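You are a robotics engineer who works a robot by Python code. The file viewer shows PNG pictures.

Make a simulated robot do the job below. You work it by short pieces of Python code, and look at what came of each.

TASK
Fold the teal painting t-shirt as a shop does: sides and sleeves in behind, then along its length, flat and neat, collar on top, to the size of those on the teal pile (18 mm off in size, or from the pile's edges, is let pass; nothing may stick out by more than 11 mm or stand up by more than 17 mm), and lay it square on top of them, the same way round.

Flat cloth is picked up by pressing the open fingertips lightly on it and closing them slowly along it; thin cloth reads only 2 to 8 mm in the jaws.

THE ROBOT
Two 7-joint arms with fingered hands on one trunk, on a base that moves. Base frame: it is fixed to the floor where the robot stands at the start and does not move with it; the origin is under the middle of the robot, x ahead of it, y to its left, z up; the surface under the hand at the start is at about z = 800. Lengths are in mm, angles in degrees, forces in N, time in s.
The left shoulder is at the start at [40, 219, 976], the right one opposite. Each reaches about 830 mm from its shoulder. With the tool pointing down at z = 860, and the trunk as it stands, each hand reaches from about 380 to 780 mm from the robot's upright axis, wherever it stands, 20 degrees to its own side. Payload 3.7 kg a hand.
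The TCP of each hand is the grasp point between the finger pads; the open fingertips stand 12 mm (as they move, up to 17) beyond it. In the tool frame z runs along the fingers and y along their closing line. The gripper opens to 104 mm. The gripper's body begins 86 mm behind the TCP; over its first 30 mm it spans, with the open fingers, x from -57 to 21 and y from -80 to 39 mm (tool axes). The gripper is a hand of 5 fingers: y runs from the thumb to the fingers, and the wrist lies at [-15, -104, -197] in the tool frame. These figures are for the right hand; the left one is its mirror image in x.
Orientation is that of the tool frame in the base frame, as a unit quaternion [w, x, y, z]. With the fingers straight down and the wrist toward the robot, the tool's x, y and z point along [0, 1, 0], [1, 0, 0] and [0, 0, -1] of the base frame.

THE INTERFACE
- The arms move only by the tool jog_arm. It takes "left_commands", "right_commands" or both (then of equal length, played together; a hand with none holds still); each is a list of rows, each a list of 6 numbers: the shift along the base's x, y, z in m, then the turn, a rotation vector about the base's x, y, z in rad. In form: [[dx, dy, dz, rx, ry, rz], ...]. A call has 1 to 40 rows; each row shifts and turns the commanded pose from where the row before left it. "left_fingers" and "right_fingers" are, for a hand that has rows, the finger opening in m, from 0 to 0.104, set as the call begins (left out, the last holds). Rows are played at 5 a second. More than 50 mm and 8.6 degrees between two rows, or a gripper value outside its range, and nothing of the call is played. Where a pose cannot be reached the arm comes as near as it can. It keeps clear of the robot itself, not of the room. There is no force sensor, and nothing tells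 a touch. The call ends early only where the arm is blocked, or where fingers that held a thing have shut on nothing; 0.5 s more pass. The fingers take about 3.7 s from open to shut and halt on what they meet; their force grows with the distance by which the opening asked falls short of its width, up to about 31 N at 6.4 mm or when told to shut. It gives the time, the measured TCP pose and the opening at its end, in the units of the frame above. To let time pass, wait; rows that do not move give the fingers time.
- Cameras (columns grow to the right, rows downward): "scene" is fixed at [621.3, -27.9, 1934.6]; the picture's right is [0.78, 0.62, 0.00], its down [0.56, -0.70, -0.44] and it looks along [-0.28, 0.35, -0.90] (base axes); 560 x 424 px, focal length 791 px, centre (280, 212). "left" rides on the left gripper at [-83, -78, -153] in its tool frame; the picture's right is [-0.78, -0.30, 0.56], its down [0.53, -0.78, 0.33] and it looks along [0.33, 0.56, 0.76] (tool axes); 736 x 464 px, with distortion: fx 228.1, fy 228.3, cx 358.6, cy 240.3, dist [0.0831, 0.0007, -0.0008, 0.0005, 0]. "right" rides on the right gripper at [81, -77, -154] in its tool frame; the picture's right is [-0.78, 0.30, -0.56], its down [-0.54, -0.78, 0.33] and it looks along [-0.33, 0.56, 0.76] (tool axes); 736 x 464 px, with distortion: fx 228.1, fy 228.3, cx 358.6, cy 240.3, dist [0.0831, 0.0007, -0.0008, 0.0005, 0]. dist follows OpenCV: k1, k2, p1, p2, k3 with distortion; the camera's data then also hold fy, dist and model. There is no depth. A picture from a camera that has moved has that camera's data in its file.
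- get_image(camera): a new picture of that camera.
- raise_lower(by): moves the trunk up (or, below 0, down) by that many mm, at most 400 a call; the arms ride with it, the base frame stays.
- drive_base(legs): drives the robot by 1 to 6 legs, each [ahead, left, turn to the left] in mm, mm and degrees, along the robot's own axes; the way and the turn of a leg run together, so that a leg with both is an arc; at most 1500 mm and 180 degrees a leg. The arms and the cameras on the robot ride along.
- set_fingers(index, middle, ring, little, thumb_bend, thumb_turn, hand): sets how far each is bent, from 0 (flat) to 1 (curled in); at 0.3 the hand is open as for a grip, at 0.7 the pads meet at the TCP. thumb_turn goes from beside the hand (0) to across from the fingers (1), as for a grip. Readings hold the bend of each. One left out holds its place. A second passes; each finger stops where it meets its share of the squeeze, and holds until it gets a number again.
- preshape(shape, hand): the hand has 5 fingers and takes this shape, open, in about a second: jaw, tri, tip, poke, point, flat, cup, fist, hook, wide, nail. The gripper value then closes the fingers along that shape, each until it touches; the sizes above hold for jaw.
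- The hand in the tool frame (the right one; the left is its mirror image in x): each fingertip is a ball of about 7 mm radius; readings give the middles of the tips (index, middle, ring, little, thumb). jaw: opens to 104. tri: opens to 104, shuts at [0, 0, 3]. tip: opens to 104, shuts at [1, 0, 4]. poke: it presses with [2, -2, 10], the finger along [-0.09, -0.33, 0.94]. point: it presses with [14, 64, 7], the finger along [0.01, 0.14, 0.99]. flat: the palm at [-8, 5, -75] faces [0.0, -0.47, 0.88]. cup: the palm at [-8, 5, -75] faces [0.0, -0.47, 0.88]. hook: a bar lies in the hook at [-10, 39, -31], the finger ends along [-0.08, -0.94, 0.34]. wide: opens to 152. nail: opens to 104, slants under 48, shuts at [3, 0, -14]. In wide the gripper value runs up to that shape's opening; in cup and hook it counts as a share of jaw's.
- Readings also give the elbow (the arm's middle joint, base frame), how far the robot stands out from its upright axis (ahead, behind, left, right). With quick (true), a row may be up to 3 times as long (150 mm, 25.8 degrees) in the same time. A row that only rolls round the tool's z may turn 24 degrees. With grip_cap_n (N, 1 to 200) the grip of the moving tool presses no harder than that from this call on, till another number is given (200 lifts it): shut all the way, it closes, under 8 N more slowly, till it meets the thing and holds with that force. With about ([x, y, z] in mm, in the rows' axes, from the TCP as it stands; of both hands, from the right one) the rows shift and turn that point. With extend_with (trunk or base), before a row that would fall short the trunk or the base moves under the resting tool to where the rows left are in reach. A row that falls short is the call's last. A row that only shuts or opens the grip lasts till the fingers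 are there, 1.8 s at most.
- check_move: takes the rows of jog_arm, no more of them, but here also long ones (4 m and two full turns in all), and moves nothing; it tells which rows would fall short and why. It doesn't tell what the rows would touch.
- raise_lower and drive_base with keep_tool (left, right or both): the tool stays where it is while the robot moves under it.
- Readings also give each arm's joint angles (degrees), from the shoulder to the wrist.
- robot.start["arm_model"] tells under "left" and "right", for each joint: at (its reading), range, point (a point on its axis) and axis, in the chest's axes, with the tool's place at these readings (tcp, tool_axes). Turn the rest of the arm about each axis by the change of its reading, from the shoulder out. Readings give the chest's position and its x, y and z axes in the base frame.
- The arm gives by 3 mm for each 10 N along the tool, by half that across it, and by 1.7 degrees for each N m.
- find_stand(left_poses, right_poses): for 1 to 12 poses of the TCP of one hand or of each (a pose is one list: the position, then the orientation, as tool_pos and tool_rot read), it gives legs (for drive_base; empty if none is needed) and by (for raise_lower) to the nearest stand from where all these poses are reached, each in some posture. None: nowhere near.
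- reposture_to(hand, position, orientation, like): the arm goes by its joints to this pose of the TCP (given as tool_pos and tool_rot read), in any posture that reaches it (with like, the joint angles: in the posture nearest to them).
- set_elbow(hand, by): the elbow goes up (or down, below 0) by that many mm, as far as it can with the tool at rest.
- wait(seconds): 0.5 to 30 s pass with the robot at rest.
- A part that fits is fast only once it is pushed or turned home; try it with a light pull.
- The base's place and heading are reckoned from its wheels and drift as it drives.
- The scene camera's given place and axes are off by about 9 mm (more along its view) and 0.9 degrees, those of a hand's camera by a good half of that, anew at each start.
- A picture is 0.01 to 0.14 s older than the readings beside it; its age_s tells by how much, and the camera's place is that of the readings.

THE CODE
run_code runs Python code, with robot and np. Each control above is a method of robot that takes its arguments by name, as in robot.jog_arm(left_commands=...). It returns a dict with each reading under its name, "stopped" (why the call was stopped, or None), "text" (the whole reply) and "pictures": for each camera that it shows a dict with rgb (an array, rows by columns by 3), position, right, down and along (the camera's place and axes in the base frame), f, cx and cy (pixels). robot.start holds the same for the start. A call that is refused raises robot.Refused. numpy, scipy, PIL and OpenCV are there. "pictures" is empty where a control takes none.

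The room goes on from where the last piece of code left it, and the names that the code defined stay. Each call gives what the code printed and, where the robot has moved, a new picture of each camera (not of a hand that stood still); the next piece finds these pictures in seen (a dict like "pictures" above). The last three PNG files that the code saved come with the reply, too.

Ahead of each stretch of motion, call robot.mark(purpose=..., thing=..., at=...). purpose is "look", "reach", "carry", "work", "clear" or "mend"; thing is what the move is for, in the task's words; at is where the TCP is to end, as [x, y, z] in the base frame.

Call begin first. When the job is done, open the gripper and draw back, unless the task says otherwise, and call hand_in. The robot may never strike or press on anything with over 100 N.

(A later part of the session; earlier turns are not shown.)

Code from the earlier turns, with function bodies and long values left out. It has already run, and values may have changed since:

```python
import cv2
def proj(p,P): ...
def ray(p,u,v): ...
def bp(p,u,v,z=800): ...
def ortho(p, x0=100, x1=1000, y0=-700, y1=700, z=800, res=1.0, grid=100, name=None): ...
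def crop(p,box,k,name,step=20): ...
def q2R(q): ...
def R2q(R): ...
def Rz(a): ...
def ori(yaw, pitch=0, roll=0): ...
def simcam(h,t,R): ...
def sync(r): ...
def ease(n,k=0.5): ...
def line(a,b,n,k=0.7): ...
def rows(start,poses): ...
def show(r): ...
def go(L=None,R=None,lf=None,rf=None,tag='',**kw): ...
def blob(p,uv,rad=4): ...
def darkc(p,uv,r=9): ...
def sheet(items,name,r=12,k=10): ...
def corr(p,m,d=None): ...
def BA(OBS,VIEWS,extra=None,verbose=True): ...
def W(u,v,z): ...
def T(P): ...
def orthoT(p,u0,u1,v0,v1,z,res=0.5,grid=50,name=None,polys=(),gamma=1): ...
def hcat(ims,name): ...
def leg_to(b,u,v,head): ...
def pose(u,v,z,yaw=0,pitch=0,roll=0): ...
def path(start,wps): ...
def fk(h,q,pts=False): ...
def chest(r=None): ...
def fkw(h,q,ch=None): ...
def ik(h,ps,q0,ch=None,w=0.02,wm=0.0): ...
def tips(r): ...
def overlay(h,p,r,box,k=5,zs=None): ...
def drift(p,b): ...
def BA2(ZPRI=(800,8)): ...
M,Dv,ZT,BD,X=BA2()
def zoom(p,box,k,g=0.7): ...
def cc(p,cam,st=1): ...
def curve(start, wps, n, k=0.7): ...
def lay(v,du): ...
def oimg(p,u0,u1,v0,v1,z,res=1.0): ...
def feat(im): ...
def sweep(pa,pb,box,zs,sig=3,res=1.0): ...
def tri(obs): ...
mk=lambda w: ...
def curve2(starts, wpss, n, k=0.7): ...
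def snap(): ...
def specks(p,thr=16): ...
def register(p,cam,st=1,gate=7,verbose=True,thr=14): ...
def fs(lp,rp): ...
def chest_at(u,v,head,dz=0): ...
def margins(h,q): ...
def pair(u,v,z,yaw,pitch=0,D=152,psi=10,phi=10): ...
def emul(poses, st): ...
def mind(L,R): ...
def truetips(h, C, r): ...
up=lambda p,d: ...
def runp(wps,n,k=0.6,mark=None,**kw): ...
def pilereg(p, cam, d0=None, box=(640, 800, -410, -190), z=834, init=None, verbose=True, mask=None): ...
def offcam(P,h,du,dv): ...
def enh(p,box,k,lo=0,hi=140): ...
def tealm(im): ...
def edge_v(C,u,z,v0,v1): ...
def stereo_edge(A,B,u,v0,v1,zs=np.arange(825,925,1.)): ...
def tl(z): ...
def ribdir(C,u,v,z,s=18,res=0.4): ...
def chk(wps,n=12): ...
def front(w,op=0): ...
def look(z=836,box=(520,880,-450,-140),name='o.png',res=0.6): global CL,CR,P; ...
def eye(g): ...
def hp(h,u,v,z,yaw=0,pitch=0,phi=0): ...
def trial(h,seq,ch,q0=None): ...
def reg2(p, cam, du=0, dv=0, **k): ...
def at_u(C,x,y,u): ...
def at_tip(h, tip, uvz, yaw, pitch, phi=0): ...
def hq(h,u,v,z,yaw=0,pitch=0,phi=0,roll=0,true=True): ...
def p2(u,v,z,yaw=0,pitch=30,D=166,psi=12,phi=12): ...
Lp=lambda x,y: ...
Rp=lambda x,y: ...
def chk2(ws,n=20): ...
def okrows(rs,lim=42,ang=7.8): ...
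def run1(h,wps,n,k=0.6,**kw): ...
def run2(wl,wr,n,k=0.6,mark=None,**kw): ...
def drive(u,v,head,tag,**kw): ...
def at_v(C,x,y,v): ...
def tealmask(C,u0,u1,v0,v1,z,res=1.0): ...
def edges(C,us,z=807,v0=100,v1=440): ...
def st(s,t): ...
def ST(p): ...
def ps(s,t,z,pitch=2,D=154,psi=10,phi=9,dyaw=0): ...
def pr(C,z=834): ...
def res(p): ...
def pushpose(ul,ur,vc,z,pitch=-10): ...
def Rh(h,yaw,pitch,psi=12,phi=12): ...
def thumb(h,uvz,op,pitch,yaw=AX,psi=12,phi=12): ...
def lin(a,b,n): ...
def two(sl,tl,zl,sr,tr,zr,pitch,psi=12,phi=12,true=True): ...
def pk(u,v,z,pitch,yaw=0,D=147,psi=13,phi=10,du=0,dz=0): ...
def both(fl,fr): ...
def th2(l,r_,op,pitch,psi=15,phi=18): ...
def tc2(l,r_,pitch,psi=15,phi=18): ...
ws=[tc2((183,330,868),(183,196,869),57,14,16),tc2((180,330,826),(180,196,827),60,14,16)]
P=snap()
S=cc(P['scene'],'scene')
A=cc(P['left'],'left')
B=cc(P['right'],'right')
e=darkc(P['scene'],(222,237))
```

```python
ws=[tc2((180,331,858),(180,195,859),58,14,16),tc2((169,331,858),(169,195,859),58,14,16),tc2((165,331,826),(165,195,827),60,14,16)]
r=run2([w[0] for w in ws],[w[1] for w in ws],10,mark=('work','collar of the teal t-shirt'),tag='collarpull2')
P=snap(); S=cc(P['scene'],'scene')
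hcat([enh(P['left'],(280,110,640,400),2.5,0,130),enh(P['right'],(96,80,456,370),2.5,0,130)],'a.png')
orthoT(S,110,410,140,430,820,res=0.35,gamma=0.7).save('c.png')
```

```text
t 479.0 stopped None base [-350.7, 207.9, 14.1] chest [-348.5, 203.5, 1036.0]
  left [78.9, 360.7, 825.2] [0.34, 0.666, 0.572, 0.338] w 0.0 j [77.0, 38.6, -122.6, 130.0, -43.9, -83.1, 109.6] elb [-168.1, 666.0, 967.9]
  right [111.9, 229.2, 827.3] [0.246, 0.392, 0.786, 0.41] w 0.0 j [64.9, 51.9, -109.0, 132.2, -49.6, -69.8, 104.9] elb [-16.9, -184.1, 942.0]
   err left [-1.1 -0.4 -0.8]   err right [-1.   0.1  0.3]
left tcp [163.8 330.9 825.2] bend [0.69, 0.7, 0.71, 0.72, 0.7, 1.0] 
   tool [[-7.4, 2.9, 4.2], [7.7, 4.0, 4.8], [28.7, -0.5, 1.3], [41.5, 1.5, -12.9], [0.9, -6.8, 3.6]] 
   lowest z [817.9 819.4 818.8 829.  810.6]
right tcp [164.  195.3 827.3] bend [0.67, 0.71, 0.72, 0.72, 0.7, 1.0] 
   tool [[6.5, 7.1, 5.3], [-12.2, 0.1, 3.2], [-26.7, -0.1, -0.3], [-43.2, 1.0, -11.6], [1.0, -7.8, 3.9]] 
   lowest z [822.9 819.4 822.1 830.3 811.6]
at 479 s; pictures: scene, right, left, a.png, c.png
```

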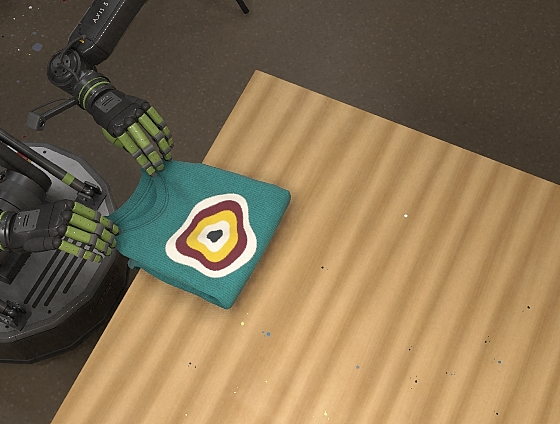

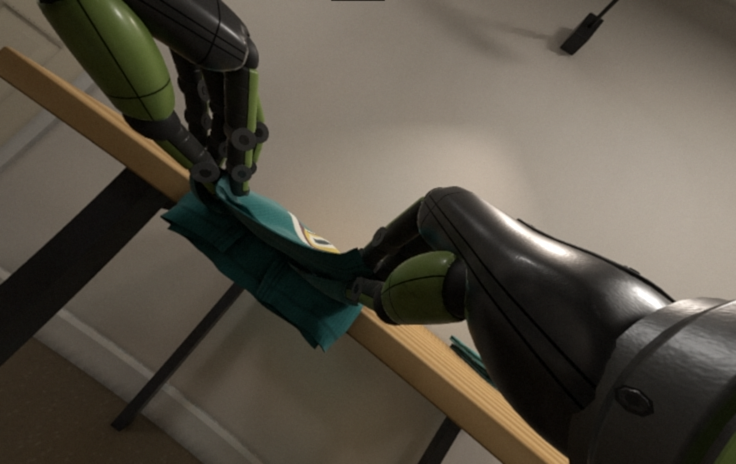

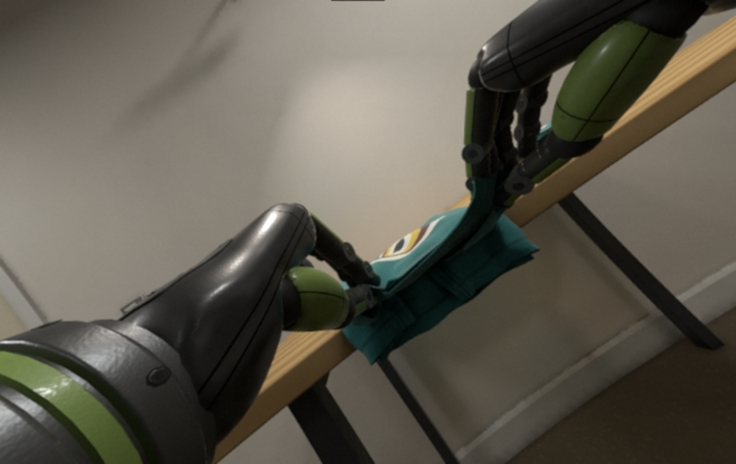

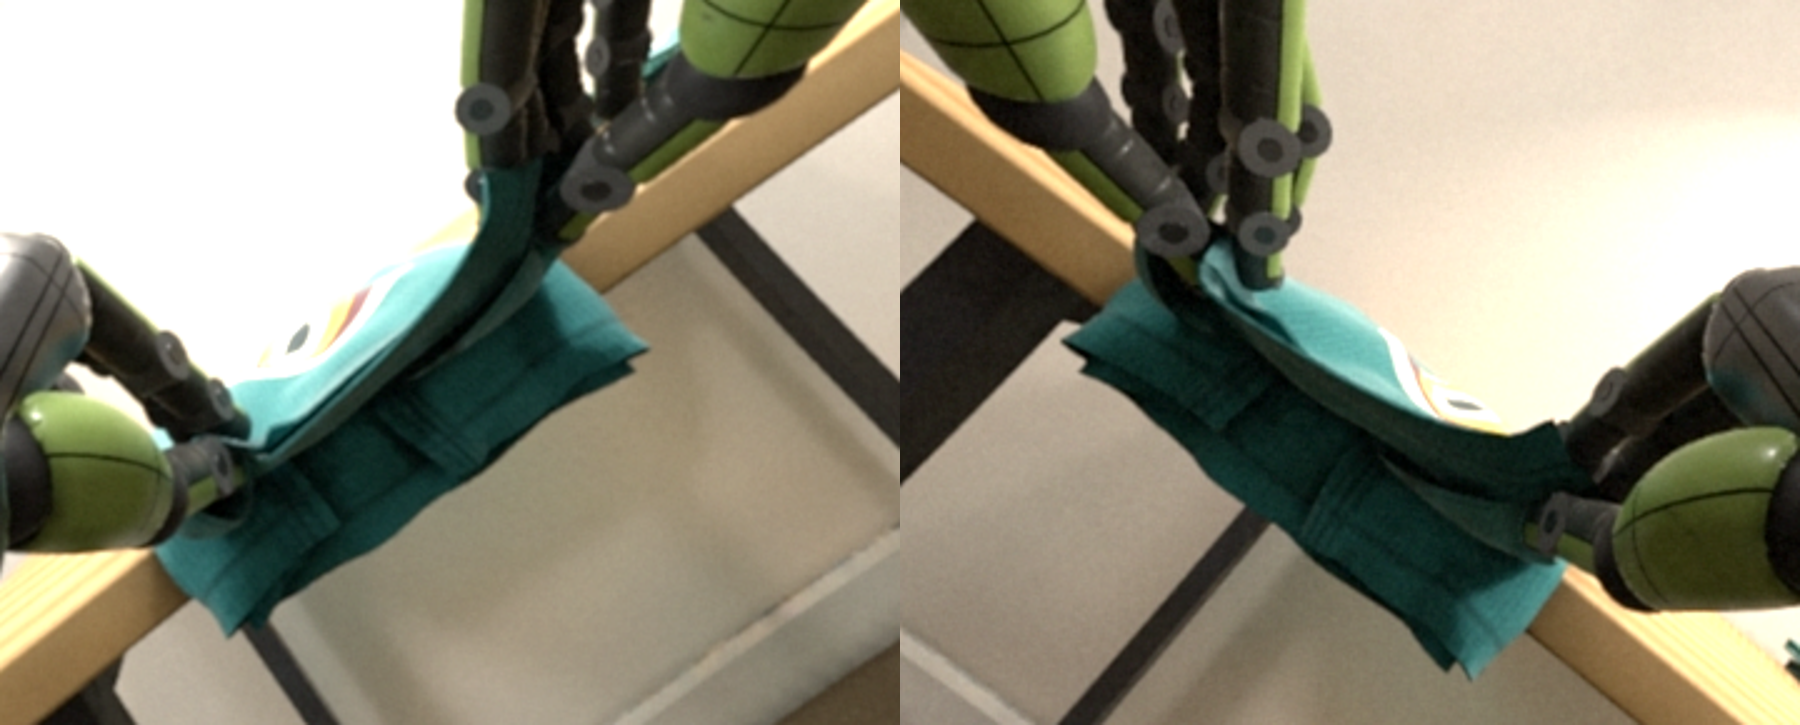

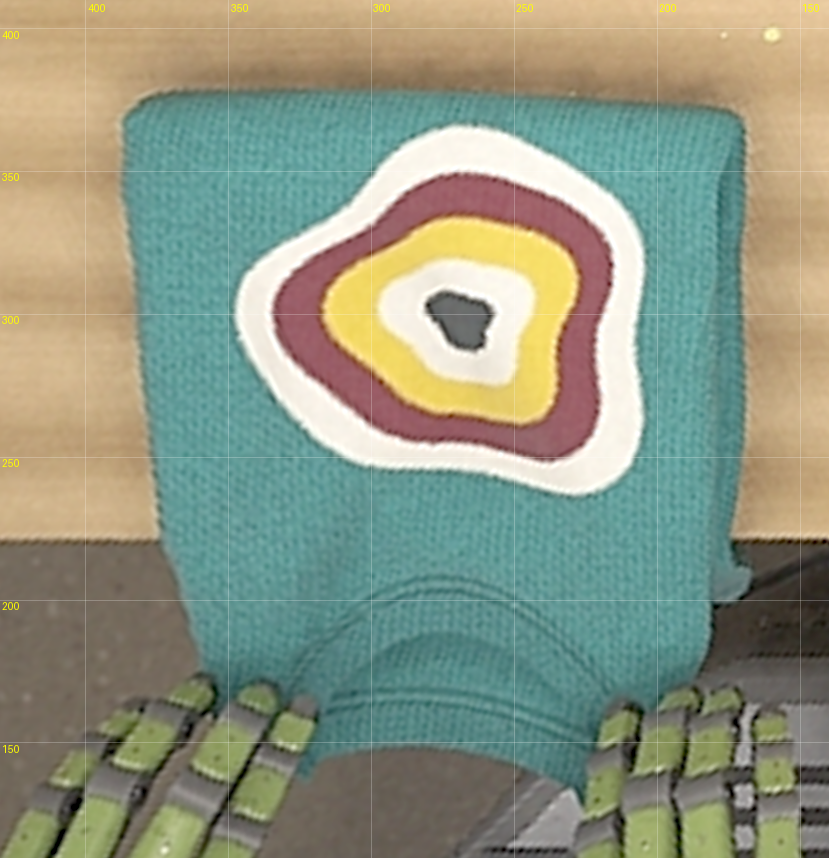

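```python
A=cc(P['left'],'left'); B=cc(P['right'],'right')
Pl=dict(P['left']); Pl['rgb']=np.clip(P['left']['rgb']*1.9,0,255).astype(np.uint8); Pr=dict(P['right']); Pr['rgb']=np.clip(P['right']['rgb']*1.9,0,255).astype(np.uint8)
crop(Pl,(330,200,550,380),5,'a.png'); crop(Pr,(150,180,370,360),5,'b.png')
print(tri([(A,(373,364)),(B,(162.5,215))]),tri([(A,(539,249)),(B,(324,351))]),tri([(A,(533,257)),(B,(317,348))]),tri([(A,(383,363)),(B,(168.5,227))]))
print([T(bp(A,*q,802)).round(1) for q in [(330,330),(510,209)]])
for q in [(215,346,802),(215,346,777),(215,202,802),(215,202,777)]: print(q,proj(A,W(*q)).round(1),proj(B,W(*q)).round(1))
```

```text
(array([197.8, 367.9, 764. ]), [array([-2.4, -5.4]), array([-6. ,  3.1])]) (array([201.7, 178.6, 754.4]), [array([-1.3, -1.2]), array([-1.1,  1.4])]) (array([206.7, 184.8, 750.2]), [array([-1.8, -1.7]), array([-1.5,  2. ])]) (array([203.4, 360.9, 756.9]), [array([-2.4, -5.1]), array([-5.6,  3.1])])
[array([230.4, 394. , 802. ]), array([182.8, 186.1, 802. ])]
(215, 346, 802) [365.1 306.5] [218.7 204.6]
(215, 346, 777) [379.6 326.9] [201.3 224.5]
(215, 202, 802) [476.8 224.6] [335.5 291.4]
(215, 202, 777) [492.7 244. ] [320.  312.3]
at 479 s; pictures: a.png, b.png
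```

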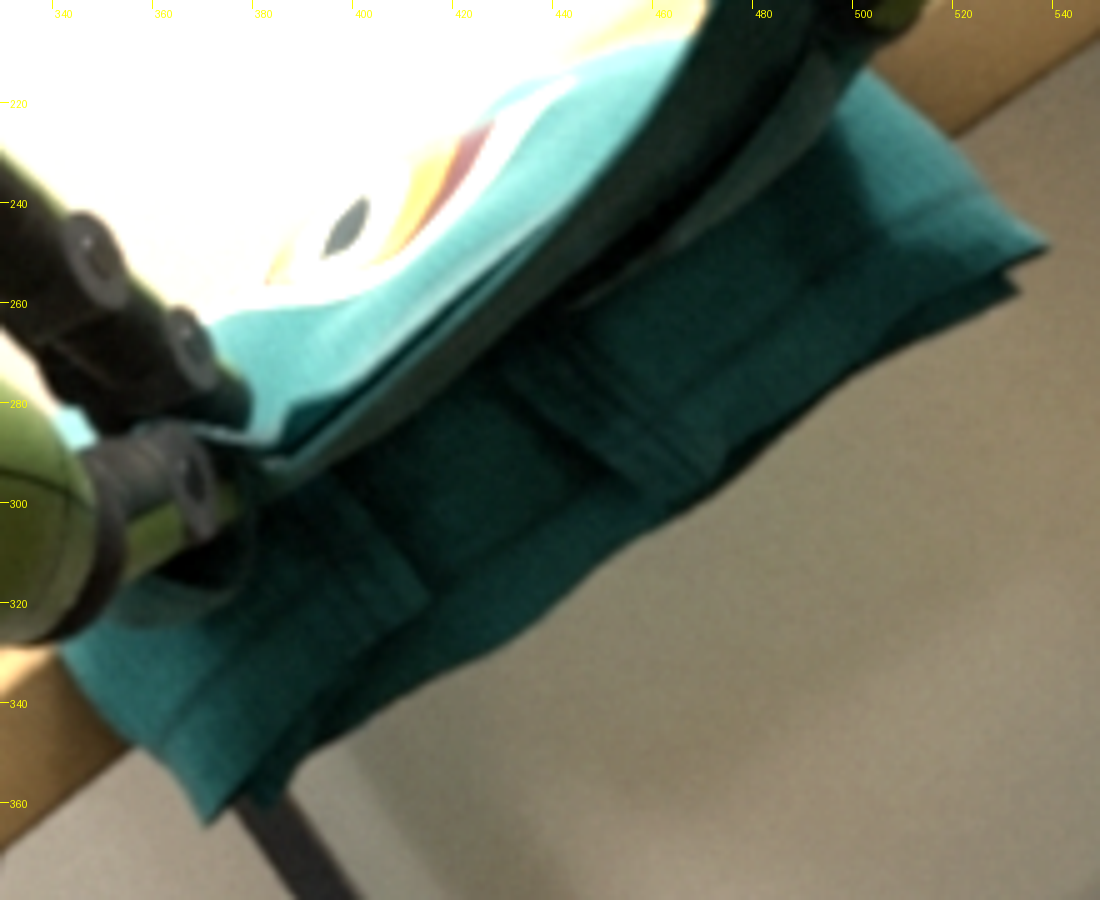

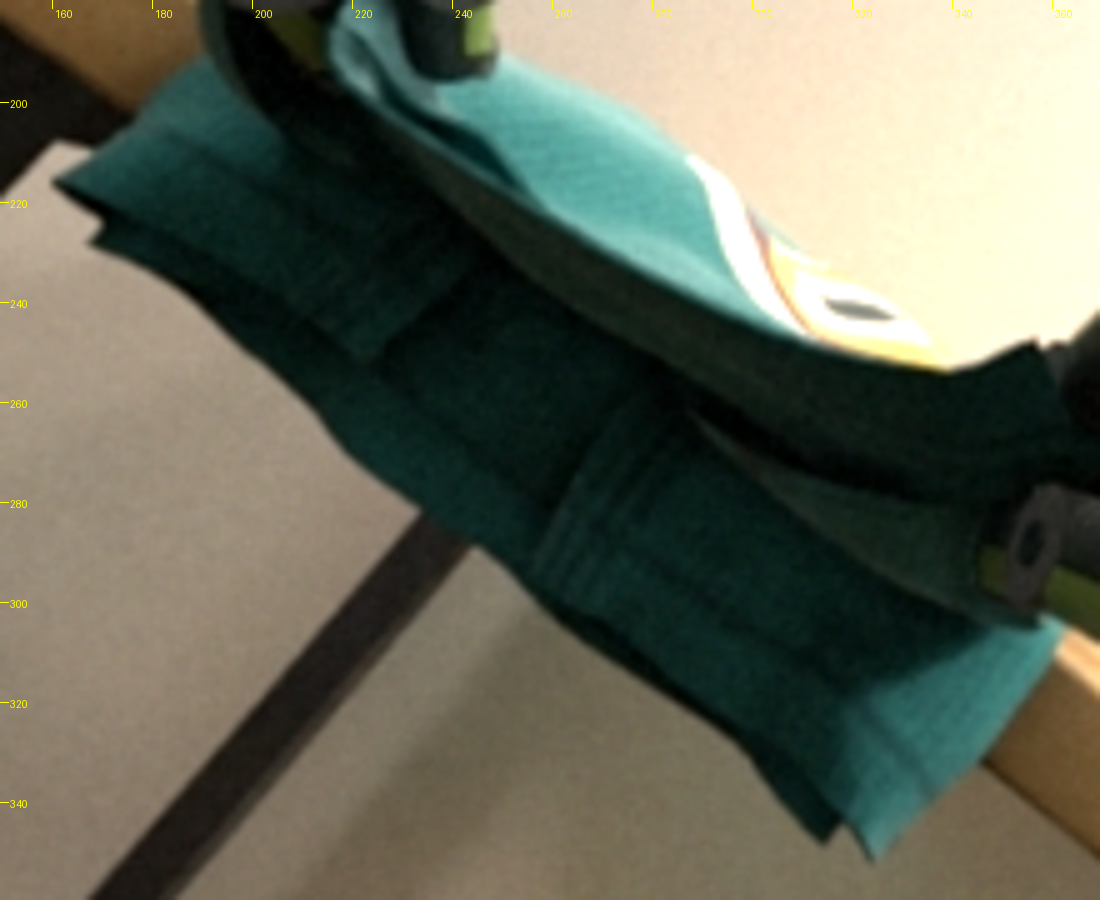

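```python
Bc=corr(P['right'],M['right']); t=np.array(r['right_tool_pos']); Rr=q2R(r['right_tool_rot'])
def tool_at_x(px,x):
    o=Rr.T@(np.array(Bc['position'])-t); d=Rr.T@ray(Bc,*px); k=(x-o[0])/d[0]; return (o+k*d).round(1)
for op,disc,fat,fat_top,fat0 in [(104,(339,354),(385,340),(379,318),(440,262)),(72,(343,345),(385,343),(378,322),(438,260)),(52,(343,331),(385,338),(380,317),(438,258)),(0,(355,290),(388,302),(386,280),(440,252))]:
    print(op,'disc',tool_at_x(disc,9),'fat end',tool_at_x(fat,5),'fat end top',tool_at_x(fat_top,0),'fat top back',tool_at_x(fat0,0))
ch=chest()
for pit in(60,68,75):
    w=th2((225,346,742),(225,202,737),104,pit,13,12)
    for i,h in enumerate(('left','right')): trial(h,[w[i]],ch)
```

```text
104 disc [  9.  -55.7 -21.4] fat end [  5.  -47.1 -53.3] fat end top [  0.  -32.9 -37.5] fat top back [  0.   -6.4 -76.8]
72 disc [  9.  -51.  -22.7] fat end [  5.  -48.4 -53.7] fat end top [  0.  -35.2 -37.4] fat top back [  0.   -4.7 -75.4]
52 disc [  9.  -43.1 -17.5] fat end [  5.  -46.1 -52.9] fat end top [  0.  -32.3 -38.2] fat top back [  0.   -3.4 -75.3]
0 disc [  9.  -15.5 -15.7] fat end [  5. -27. -49.] fat end top [  0.   -7.4 -35.1] fat top back [  0.    0.2 -76.1]
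left  err 0.0 q [  76.   34. -120.  111.  -41.  -75.  117.] min margin 27.0 elbow [ 14. 661. 963.] wrist [ 43. 411. 811.]
right  err 0.0 q [  64.   40. -106.  111.  -47.  -67.  110.] min margin 33.0 elbow [ -19. -126.  920.] wrist [ 43. 137. 806.]
left  err 0.0 q [  74.   32. -122.  108.  -51.  -81.  118.] min margin 25.0 elbow [ 14. 653. 949.] wrist [ 35. 411. 785.]
right  err 0.0 q [  62.   39. -107.  109.  -58.  -72.  113.] min margin 35.0 elbow [ -22. -121.  907.] wrist [ 35. 137. 780.]
left  err 0.0 q [  72.   30. -124.  105.  -58.  -87.  119.] min margin 23.0 elbow [ 14. 645. 938.] wrist [ 31. 411. 762.]
right  err 0.0 q [  60.   37. -109.  105.  -67.  -76.  115.] min margin 38.0 elbow [ -22. -115.  898.] wrist [ 31. 137. 757.]
at 479 s; pictures: none, as the robot has not moved
```

```python
ws=[th2((152,336,796),(152,192,797),60,58,14,16),th2((122,340,792),(122,195,793),60,54,14,15),th2((120,345,850),(120,200,850),60,36,14,13),
    tc2((235,343,895),(235,209,895),14,14,12),tc2((318,343,866),(318,209,866),0,14,11)]
ch=chest()
for i,h in enumerate(('left','right')): trial(h,[w[i] for w in ws],ch)
r=run2([w[0] for w in ws],[w[1] for w in ws],24,mark=('reach','fold of the teal t-shirt'),lf=60,rf=60,tag='overfold')
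P=snap(); S=cc(P['scene'],'scene'); PRE=P
hcat([enh(P['left'],(230,80,736,464),1.8,0,170),enh(P['right'],(0,80,506,464),1.8,0,170)],'a.png')
```

```text
left  err 0.0 q [  78.   39. -122.  130.  -40.  -81.  110.] min margin 14.0 elbow [  0. 685. 975.] wrist [-33. 420. 855.]
left  err 0.0 q [  77.   39. -122.  136.  -38.  -85.  107.] min margin 8.0 elbow [ -2. 688. 971.] wrist [-60. 420. 864.]
left  err 0.0 q [  94.   43. -110.  142.    3.  -76.  102.] min margin 2.0 elbow [  -5.  702. 1047.] wrist [-33. 419. 975.]
left  err 0.0 q [ 102.   41. -101.  115.   51.  -55.   78.] min margin 29.0 elbow [  -4.  694. 1088.] wrist [ 104.  422. 1058.]
left  err 0.0 q [ 96.  30. -95.  82.  77. -54.  48.] min margin 52.0 elbow [  35.  639. 1064.] wrist [ 229.  419. 1057.]
right  err 0.0 q [  66.   51. -108.  132.  -45.  -70.  104.] min margin 12.0 elbow [ -53. -171.  942.] wrist [-33. 108. 856.]
right  err 0.0 q [  65.   50. -109.  137.  -42.  -74.  100.] min margin 7.0 elbow [ -53. -170.  937.] wrist [-60. 115. 865.]
right  err 4.7 q [ 78.  49. -94. 142.   4. -74.  89.] min margin 2.0 elbow [ -31. -166.  988.] wrist [-29. 127. 975.]
right  err 0.0 q [ 88.  43. -84. 116.  50. -63.  68.] min margin 28.0 elbow [  -4. -142. 1030.] wrist [ 104.  130. 1058.]
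right  err 0.0 q [ 87.  31. -81.  83.  70. -62.  45.] min margin 53.0 elbow [  34.  -84. 1021.] wrist [ 229.  133. 1057.]
t 484.5 stopped None base [-350.7, 207.9, 14.1] chest [-346.7, 204.3, 1034.9]
  left [224.9, 408.9, 865.4] [0.067, 0.706, 0.702, -0.067] w 59.3 j [102.9, 28.3, -105.8, 82.9, 82.8, -47.7, 50.2] elb [-123.0, 624.0, 1094.1]
  right [256.8, 280.0, 866.4] [-0.08, 0.513, 0.853, 0.05] w 59.3 j [95.2, 31.8, -93.6, 84.2, 75.9, -55.0, 48.1] elb [49.9, -76.0, 1059.9]
   err left [-0.7 -0.8 -0.6]   err right [-1.2  0.3  0.4]
left tcp [317.1 342.3 865.4] bend [0.47, 0.47, 0.47, 0.47, 0.48, 1.0] 
   tool [[-6.0, 36.4, 4.1], [11.5, 36.8, 3.7], [28.0, 37.1, 0.5], [43.2, 39.9, -11.9], [0.2, -37.9, 2.9]] 
   lowest z [855.5 852.6 852.6 862.  855.5]
right tcp [316.9 209.6 866.4] bend [0.47, 0.47, 0.47, 0.47, 0.49, 1.0] 
   tool [[6.1, 36.3, 4.0], [-10.9, 37.0, 3.9], [-26.8, 37.8, 0.0], [-42.5, 40.0, -12.2], [0.1, -38.2, 2.2]] 
   lowest z [856.7 853.6 854.5 863.5 857.1]
at 484 s; pictures: scene, right, left, a.png
```

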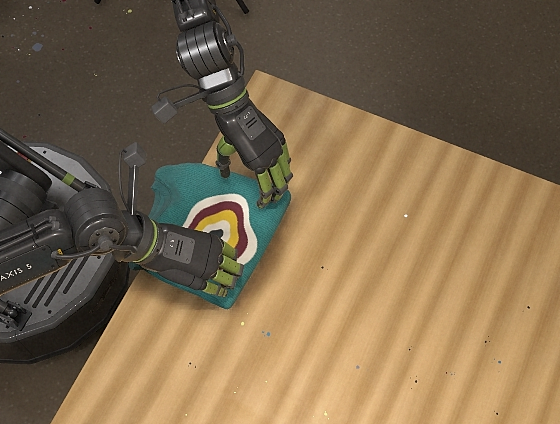

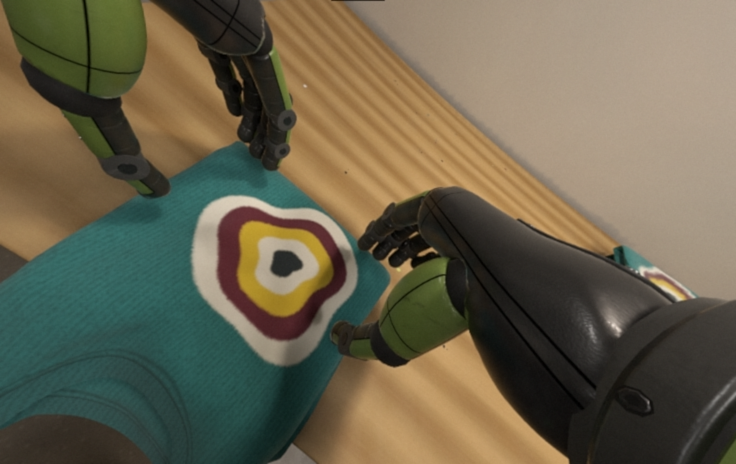

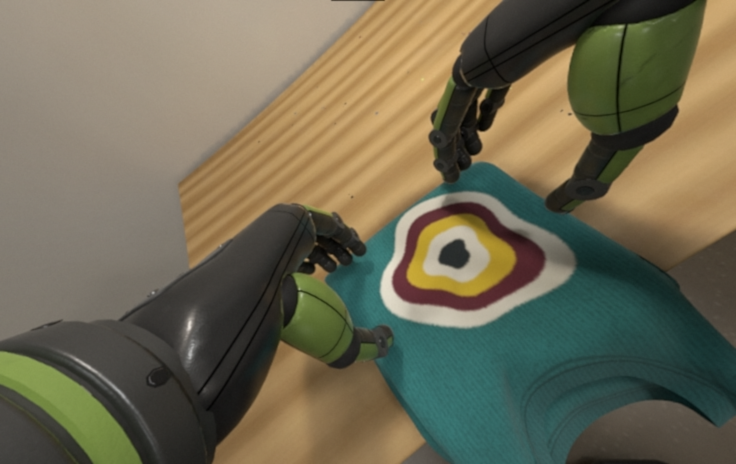

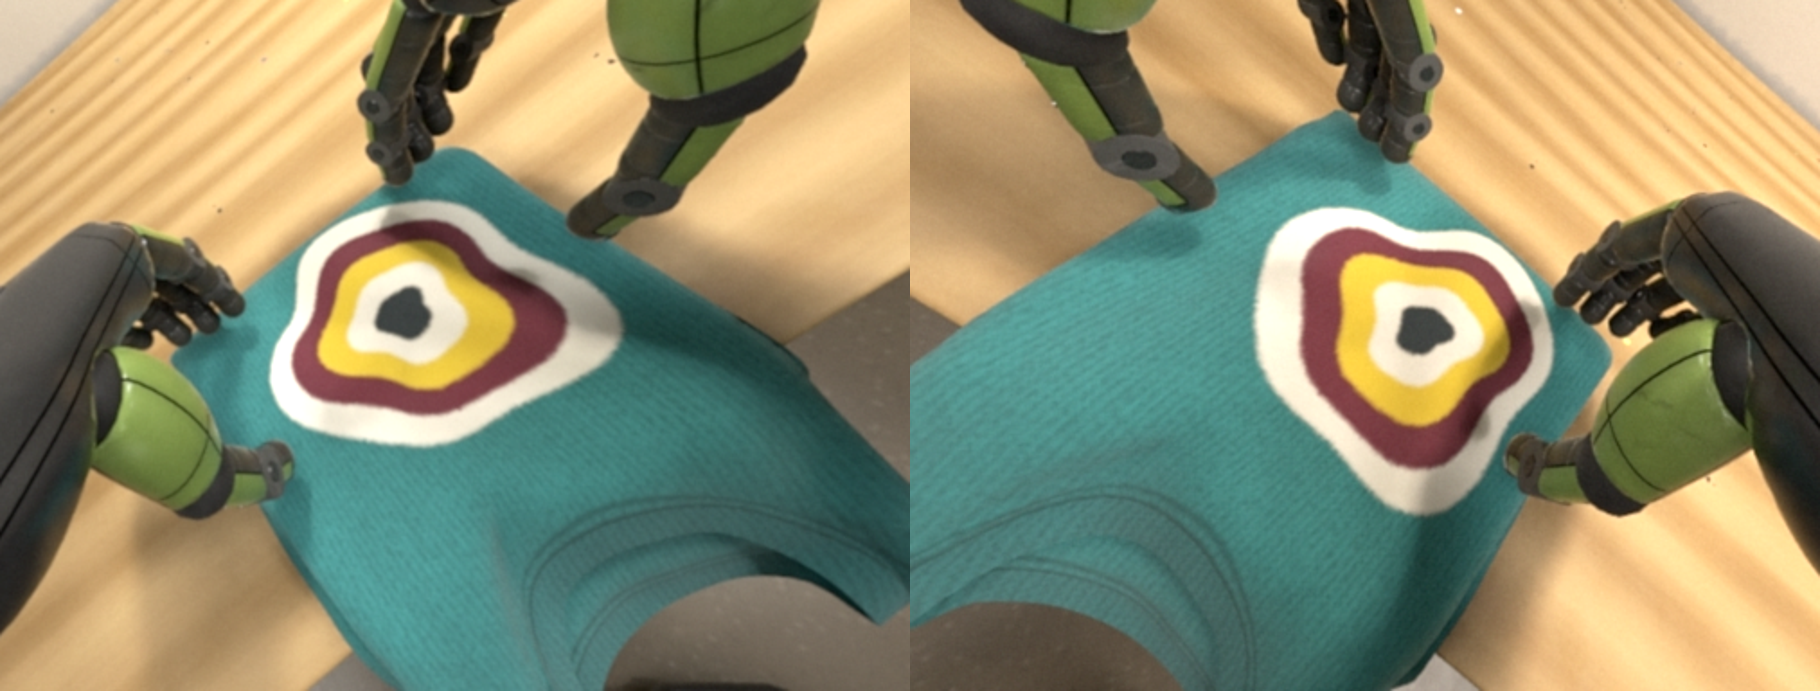

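```python
CL=reg2(P['left'],'left',-2,2); CR=reg2(P['right'],'right',-2,2)
def hmap(CA,CB,u0,u1,v0,v1,zs,res=0.6,win=9,hp_=2.0):
    def g(C,z):
        im=oimg(C,u0,u1,v0,v1,z,res).astype(np.float32); y=np.log(im[...,1]+10); y=cv2.GaussianBlur(y,(0,0),0.6)-cv2.GaussianBlur(y,(0,0),hp_/res); return y
    sc=[]
    s_=win/res
    for z in zs:
        a,b=g(CA,z),g(CB,z); f=lambda x: cv2.GaussianBlur(x,(0,0),s_)
        sc.append(f(a*b)/np.sqrt(f(a*a)*f(b*b)+1e-12))
    sc=np.array(sc); k=sc.argmax(0); return np.array(zs)[k],sc.max(0)
def ptab(Z,Q,u0,u1,v0,v1,res,step=20,q=0.25):
    vs=np.arange(v1-10,v0,-step); print('    ',' '.join(f'{v:4.0f}' for v in vs))
    for u in np.arange(u1-10,u0,-step):
        print(f'{u:4.0f}',' '.join((f'{Z[int((u1-u)/res),int((v1-v)/res)]:4.0f}' if Q[int((u1-u)/res),int((v1-v)/res)]>q else '   .') for v in vs))
Z,Q=hmap(CL,CR,180,400,160,400,np.arange(795,850,1.0),win=6)
ptab(Z,Q,180,400,160,400,0.6,15)
```

```text
left 11 d(uvz) [ 1.7 -1.   0. ] rot [ 0.03  0.06 -0.26] rms 0.8
right 8 d(uvz) [ 3.1 -2.1 -1.4] rot [0.06 0.12 0.63] rms 0.77
      390  375  360  345  330  315  300  285  270  255  240  225  210  195  180  165
 390    .  822    .  828    .    .  838  836  835  833  800    .  824    .    .    .
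 375    .  822    .  820  820    .  842  836  840  846  808  810    .    .    .    .
 360    .  829  808  825    .    .  832  835  841  800  809  814  818    .    .    .
 345    .  837  834  834  834  834  832  833  839  805  812  818  822  822  829  826
 330  811    .  832  833  837  839  833  833  837  824  820  823  824  826  829    .
 315  811    .  831  831  833  834  833  833  835  830  829  827  827  827    .    .
 300    .    .  845  828  829  829  825  822  821  832  832  829  827  826    .    .
 285    .    .    .  826  826  828  825  823  795  833  831  829  826  824    .  804
 270    .    .  845  826  826  827  826  816  795  845  834  830  828  825    .    .
 255  814  818  825  826  830  824  821  808  795  795  841  835  829  827    .  809
 240    .  820  824  802  802  812  809  795    .  795  795  842  833  824    .  825
 225    .  805    .  800  810  809  796  804    .  817  796  839  813  812  808  823
 210    .  795  802  807    .    .    .    .    .  796  796  808  798    .  806    .
 195  795  798  805  812  820  828    .    .    .    .    .    .    .    .    .    .
at 484 s; pictures: none, as the robot has not moved
```

```python
ws=[tc2((318,343,840),(318,209,840),1,14,9),tc2((318,343,824),(318,209,824),1,14,9)]
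r=run2([w[0] for w in ws],[w[1] for w in ws],8,mark=('work','fold of the teal t-shirt'),tag='pressfold')
P=snap(); S=cc(P['scene'],'scene')
hcat([enh(P['left'],(230,80,736,464),1.8,0,170),enh(P['right'],(0,80,506,464),1.8,0,170)],'a.png')
```

```text
t 487.0 stopped None base [-350.7, 207.9, 14.1] chest [-347.5, 204.6, 1035.0]
  left [224.8, 409.0, 824.1] [0.06, 0.706, 0.704, -0.049] w 59.3 j [99.3, 27.5, -107.9, 83.8, 74.9, -45.0, 55.2] elb [-118.0, 622.0, 1076.0]
  right [257.1, 279.9, 825.8] [-0.06, 0.512, 0.855, 0.047] w 61.2 j [91.4, 31.3, -95.4, 85.0, 69.2, -52.2, 51.0] elb [52.0, -72.9, 1040.9]
   err left [-0.8 -0.7  0.1]   err right [-0.9  0.2  1.8]
left tcp [317.1 342.5 824.1] bend [0.47, 0.47, 0.47, 0.47, 0.48, 1.0] 
   tool [[-6.0, 36.4, 4.1], [11.5, 36.8, 3.7], [28.0, 37.1, 0.5], [43.2, 39.9, -11.9], [0.2, -37.9, 2.9]] 
   lowest z [814.5 812.3 812.9 822.8 813.6]
right tcp [317.2 209.4 825.8] bend [0.47, 0.47, 0.47, 0.47, 0.46, 1.0] 
   tool [[6.1, 36.3, 4.0], [-10.9, 37.0, 3.9], [-27.5, 38.1, 0.3], [-42.5, 40.0, -12.2], [0.7, -37.9, 3.4]] 
   lowest z [816.5 814.  815.1 825.2 814.8]
at 487 s; pictures: scene, right, left, a.png
```

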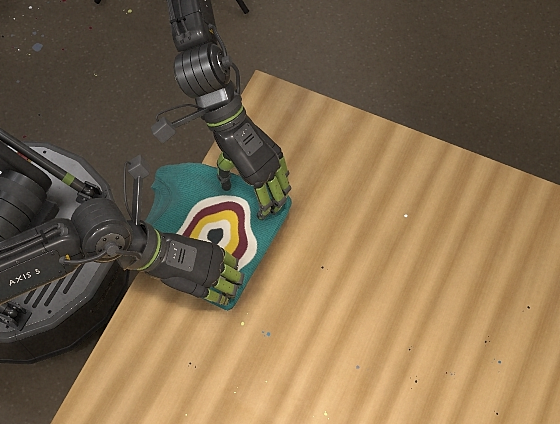

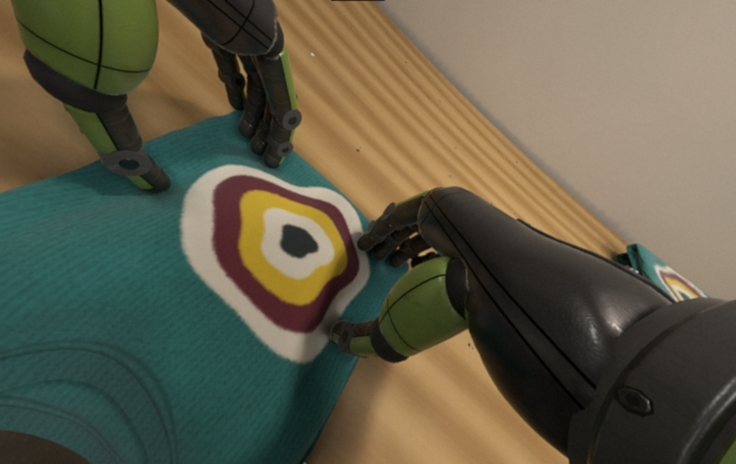

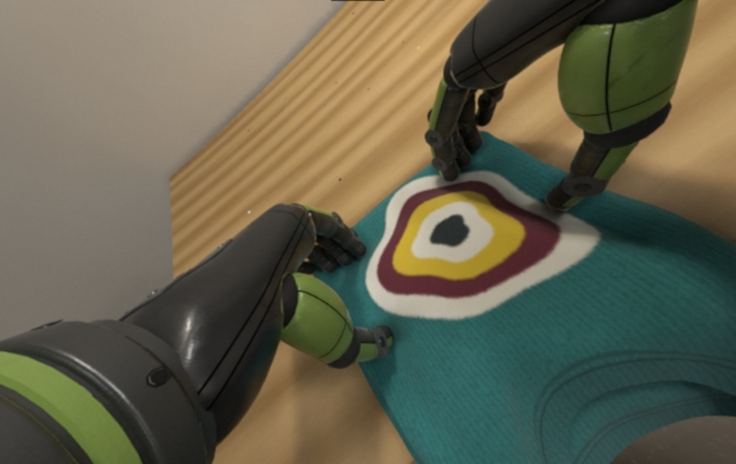

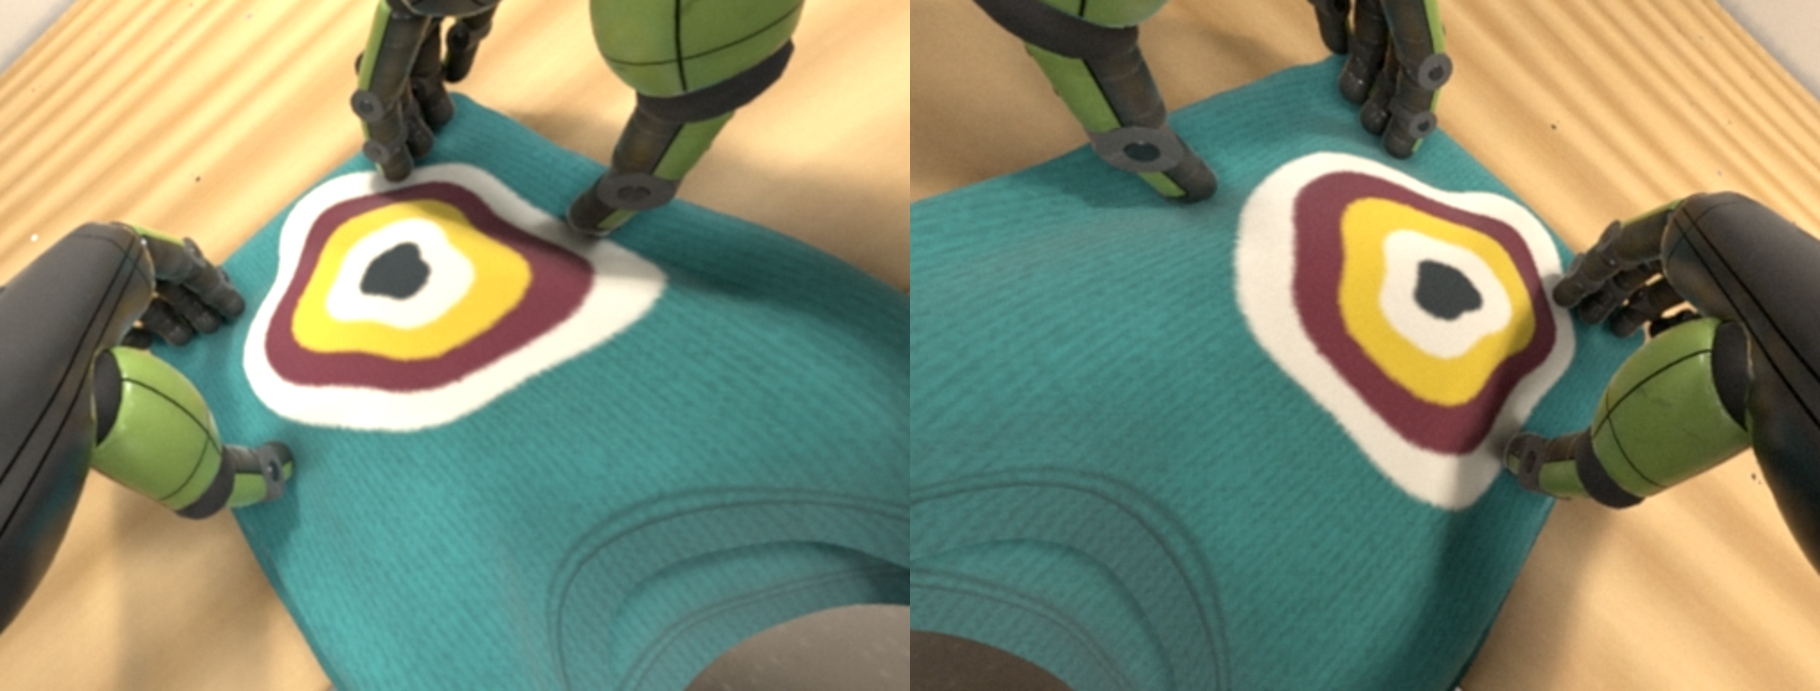

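```python
ws=[tc2((320,343,822.5),(320,209,824),1,14,9),tc2((343,343,822.5),(346,209,824),1,14,9)]
r=run2([w[0] for w in ws],[w[1] for w in ws],8,mark=('work','teal t-shirt'),tag='slide')
ws=[tc2((343,343,845),(346,209,846),1,14,9),tc2((340,343,868),(342,209,868),1,14,11)]
r=run2([w[0] for w in ws],[w[1] for w in ws],6,mark=('clear','teal t-shirt'),tag='slideup')
P=snap(); S=cc(P['scene'],'scene'); POST=P
hcat([enh(P['left'],(230,80,736,464),1.8,0,170),enh(P['right'],(0,80,506,464),1.8,0,170)],'a.png')
CL=reg2(P['left'],'left',-1,1); CR=reg2(P['right'],'right',0,0)
Z,Q=hmap(CL,CR,205,425,160,400,np.arange(800,850,1.0),win=6)
ptab(Z,Q,205,425,160,400,0.6,15)
```

```text
t 489.5 stopped None base [-350.7, 207.9, 14.1] chest [-347.5, 203.9, 1036.8]
  left [249.7, 414.4, 822.2] [0.06, 0.707, 0.703, -0.049] w 33.1 j [97.9, 24.4, -107.7, 75.8, 79.5, -43.4, 48.6] elb [-105.9, 608.2, 1072.0]
  right [283.5, 286.0, 824.7] [-0.061, 0.512, 0.856, 0.046] w 60.8 j [90.4, 27.9, -94.4, 76.4, 72.6, -51.0, 44.5] elb [56.0, -55.0, 1037.0]
   err left [-0.1 -1.4 -0.3]   err right [-1.7 -0.5  0.7]
left tcp [342.5 341.7 822.2] bend [0.59, 0.59, 0.62, 0.62, 0.57, 1.0] 
   tool [[-6.0, 22.0, 4.8], [10.3, 21.5, 2.9], [27.4, 18.5, 0.0], [43.0, 20.5, -11.9], [-0.2, -25.0, 2.7]] 
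   lowest z [811.7 811.1 811.3 820.7 812.2]
right tcp [344.3 208.9 824.7] bend [0.47, 0.47, 0.47, 0.47, 0.46, 1.0] 
   tool [[6.1, 36.3, 4.0], [-9.8, 37.2, 4.5], [-27.2, 37.4, -0.5], [-42.5, 40.0, -12.2], [0.7, -37.9, 3.4]] 
   lowest z [815.3 812.4 814.7 824.  813.8]
t 492.2 stopped None base [-350.7, 207.9, 14.1] chest [-346.9, 204.3, 1036.8]
  left [246.6, 414.3, 867.7] [0.071, 0.705, 0.703, -0.059] w 58.5 j [101.2, 26.1, -104.3, 77.1, 83.5, -47.4, 46.3] elb [-114.0, 615.0, 1088.8]
  right [280.1, 285.4, 867.8] [-0.075, 0.511, 0.855, 0.053] w 60.8 j [94.1, 29.0, -92.5, 77.4, 77.4, -54.1, 43.0] elb [53.8, -61.1, 1056.9]
   err left [-0.3 -0.8 -0.3]   err right [-1.2 -0.1 -0.2]
left tcp [339.5 342.3 867.7] bend [0.47, 0.47, 0.47, 0.47, 0.49, 1.0] 
   tool [[-6.1, 37.1, 4.2], [10.8, 37.5, 3.3], [27.1, 36.7, 0.9], [43.2, 40.5, -12.7], [0.2, -37.9, 3.4]] 
   lowest z [858.3 856.1 855.5 866.  856.7]
right tcp [340.8 209.2 867.8] bend [0.47, 0.47, 0.47, 0.47, 0.46, 1.0] 
   tool [[6.1, 36.3, 4.0], [-11.8, 36.9, 4.0], [-27.2, 37.4, -0.5], [-42.5, 40.0, -12.2], [-0.3, -36.9, 2.5]] 
   lowest z [858.5 855.2 856.9 865.6 857.8]
left 11 d(uvz) [0.3 0.7 0.6] rot [-0.01  0.05 -0.27] rms 1.04
right 8 d(uvz) [-2.   1.9 -0.3] rot [ 0.01 -0.18  0.01] rms 0.75
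      390  375  360  345  330  315  300  285  270  255  240  225  210  195  180  165
 415    .    .    .  833    .    .  812  823  818  847  801    .  824  824    .  818
 400    .  829  821  824  824    .  822  825  827  828  817  807    .    .  802    .
 385    .  828  823  826    .  824  825  826  829  835  814  819  816    .  819    .
 370    .  828  827  825  824  830  826  827  829  830  817  819  822  824  823  800
 355    .    .  835  834  835  835  833  830  830  823  820  821  822  824  824    .
 340    .    .  835  835  837  837  837  833  834  830  826  822  822  823    .    .
 325    .    .    .  828  832  834  833  829  829  832  828  824  822  822    .    .
 310    .    .    .  823  828  831  831  830  827  832  827  824  821  820    .    .
 295    .    .  847  823  828  832  833  828  822  829  828  825  822  821    .    .
 280  807  807  823  824  833  834  832  826  811  800  828  826  823  822  822  821
 265  807  819  823  826  834  836  831  823  820  819  821  826  825  824  813  812
 250    .  807  820  828  835  835  828  826  824  821  821  823  825  825    .  808
 235    .    .  803  810  806  833  829  825  825  824  823  823  802    .    .    .
 220    .  800  806  814  823  830  821  819  821  822  822    .    .    .    .    .
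at 492 s; pictures: scene, right, left, a.png
```

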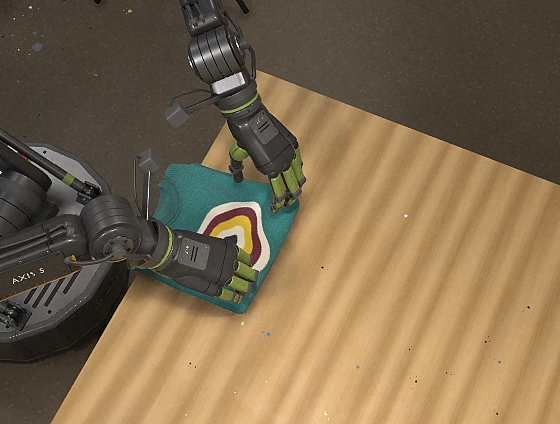

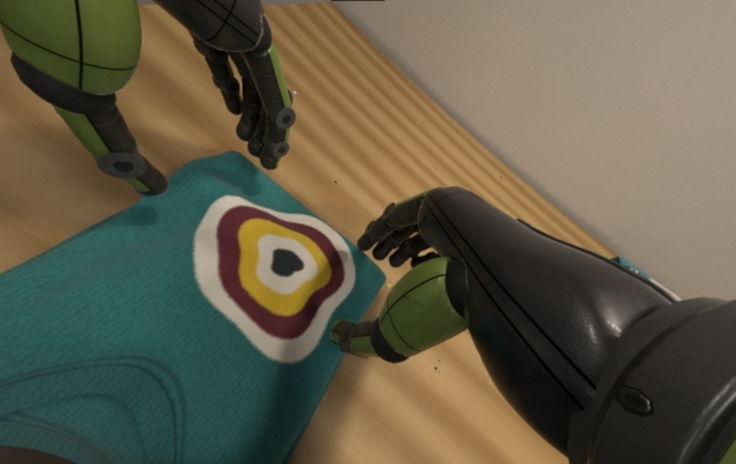

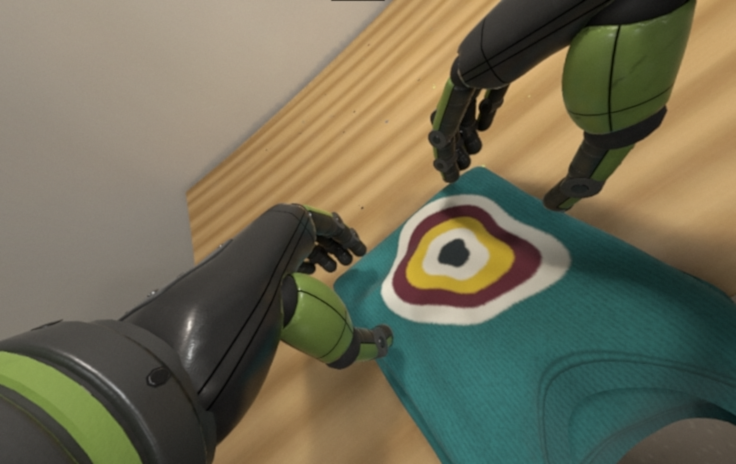

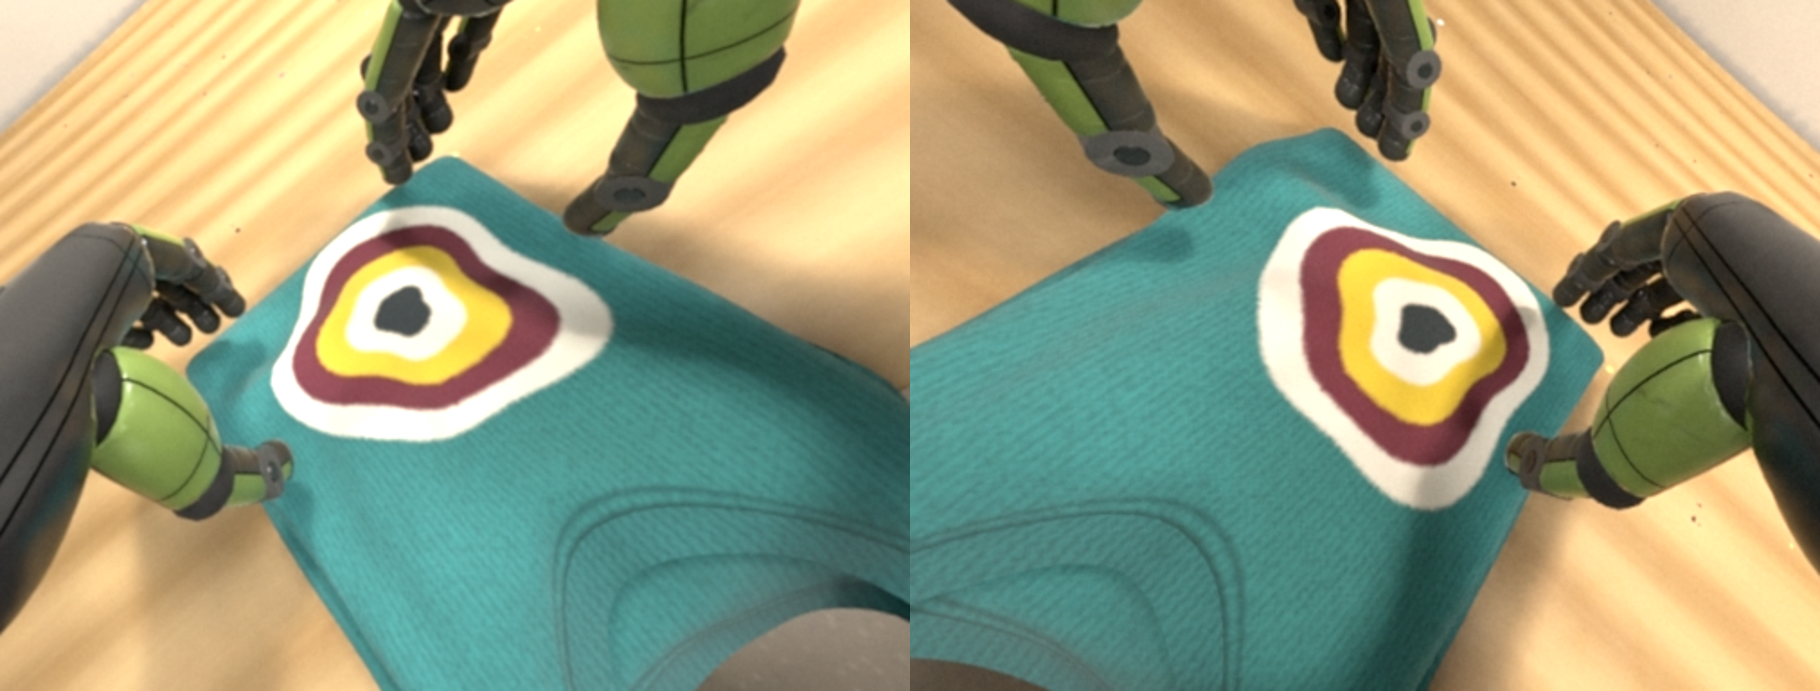

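```python
ws=[tc2((240,345,892),(240,207,892),16,14,12),th2((128,350,845),(128,200,845),72,38,13,12),th2((128,348,790),(128,202,790),72,56,13,12),th2((140,347,762),(140,202,760),72,64,13,12)]
r=run2([w[0] for w in ws],[w[1] for w in ws],19,mark=('reach','open end of the teal t-shirt'),lf=72,rf=72,tag='prescoop4')
P=snap(); S=cc(P['scene'],'scene')
hcat([enh(P['left'],(280,60,680,400),2.2,0,130),enh(P['right'],(56,40,456,380),2.2,0,130)],'a.png')
orthoT(S,130,430,140,430,820,res=0.35,gamma=0.7).save('c.png')
```

```text
t 496.9 stopped None base [-350.7, 207.9, 14.1] chest [-348.7, 203.8, 1037.0]
  left [70.3, 364.7, 801.4] [0.339, 0.638, 0.573, 0.386] w 69.5 j [69.8, 35.5, -123.7, 125.4, -52.4, -90.7, 107.6] elb [-165.8, 652.1, 934.8]
  right [98.8, 243.0, 799.2] [0.294, 0.4, 0.759, 0.421] w 73.0 j [60.0, 43.1, -113.2, 126.3, -57.9, -81.7, 103.7] elb [-5.9, -145.9, 909.0]
   err left [ 0.3 -0.8 -0.1]   err right [-1.8  0.2 -0.3]
left tcp [156.4 336.9 801.4] bend [0.43, 0.43, 0.43, 0.43, 0.44, 0.99] 
   tool [[-5.8, 42.7, 4.4], [11.2, 43.4, 3.8], [26.9, 43.3, -1.1], [43.2, 44.2, -12.7], [-0.1, -44.3, 2.8]] 
   lowest z [829.1 831.8 835.6 843.6 754.3]
right tcp [154.7 211.9 799.2] bend [0.43, 0.42, 0.43, 0.43, 0.42, 0.99] 
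   tool [[6.4, 41.9, 4.2], [-10.9, 42.8, 3.7], [-26.7, 43.3, 0.4], [-42.3, 43.6, -12.4], [-0.9, -43.3, 2.7]] 
   lowest z [826.2 829.1 832.8 840.8 753.2]
at 497 s; pictures: scene, right, left, a.png, c.png
```

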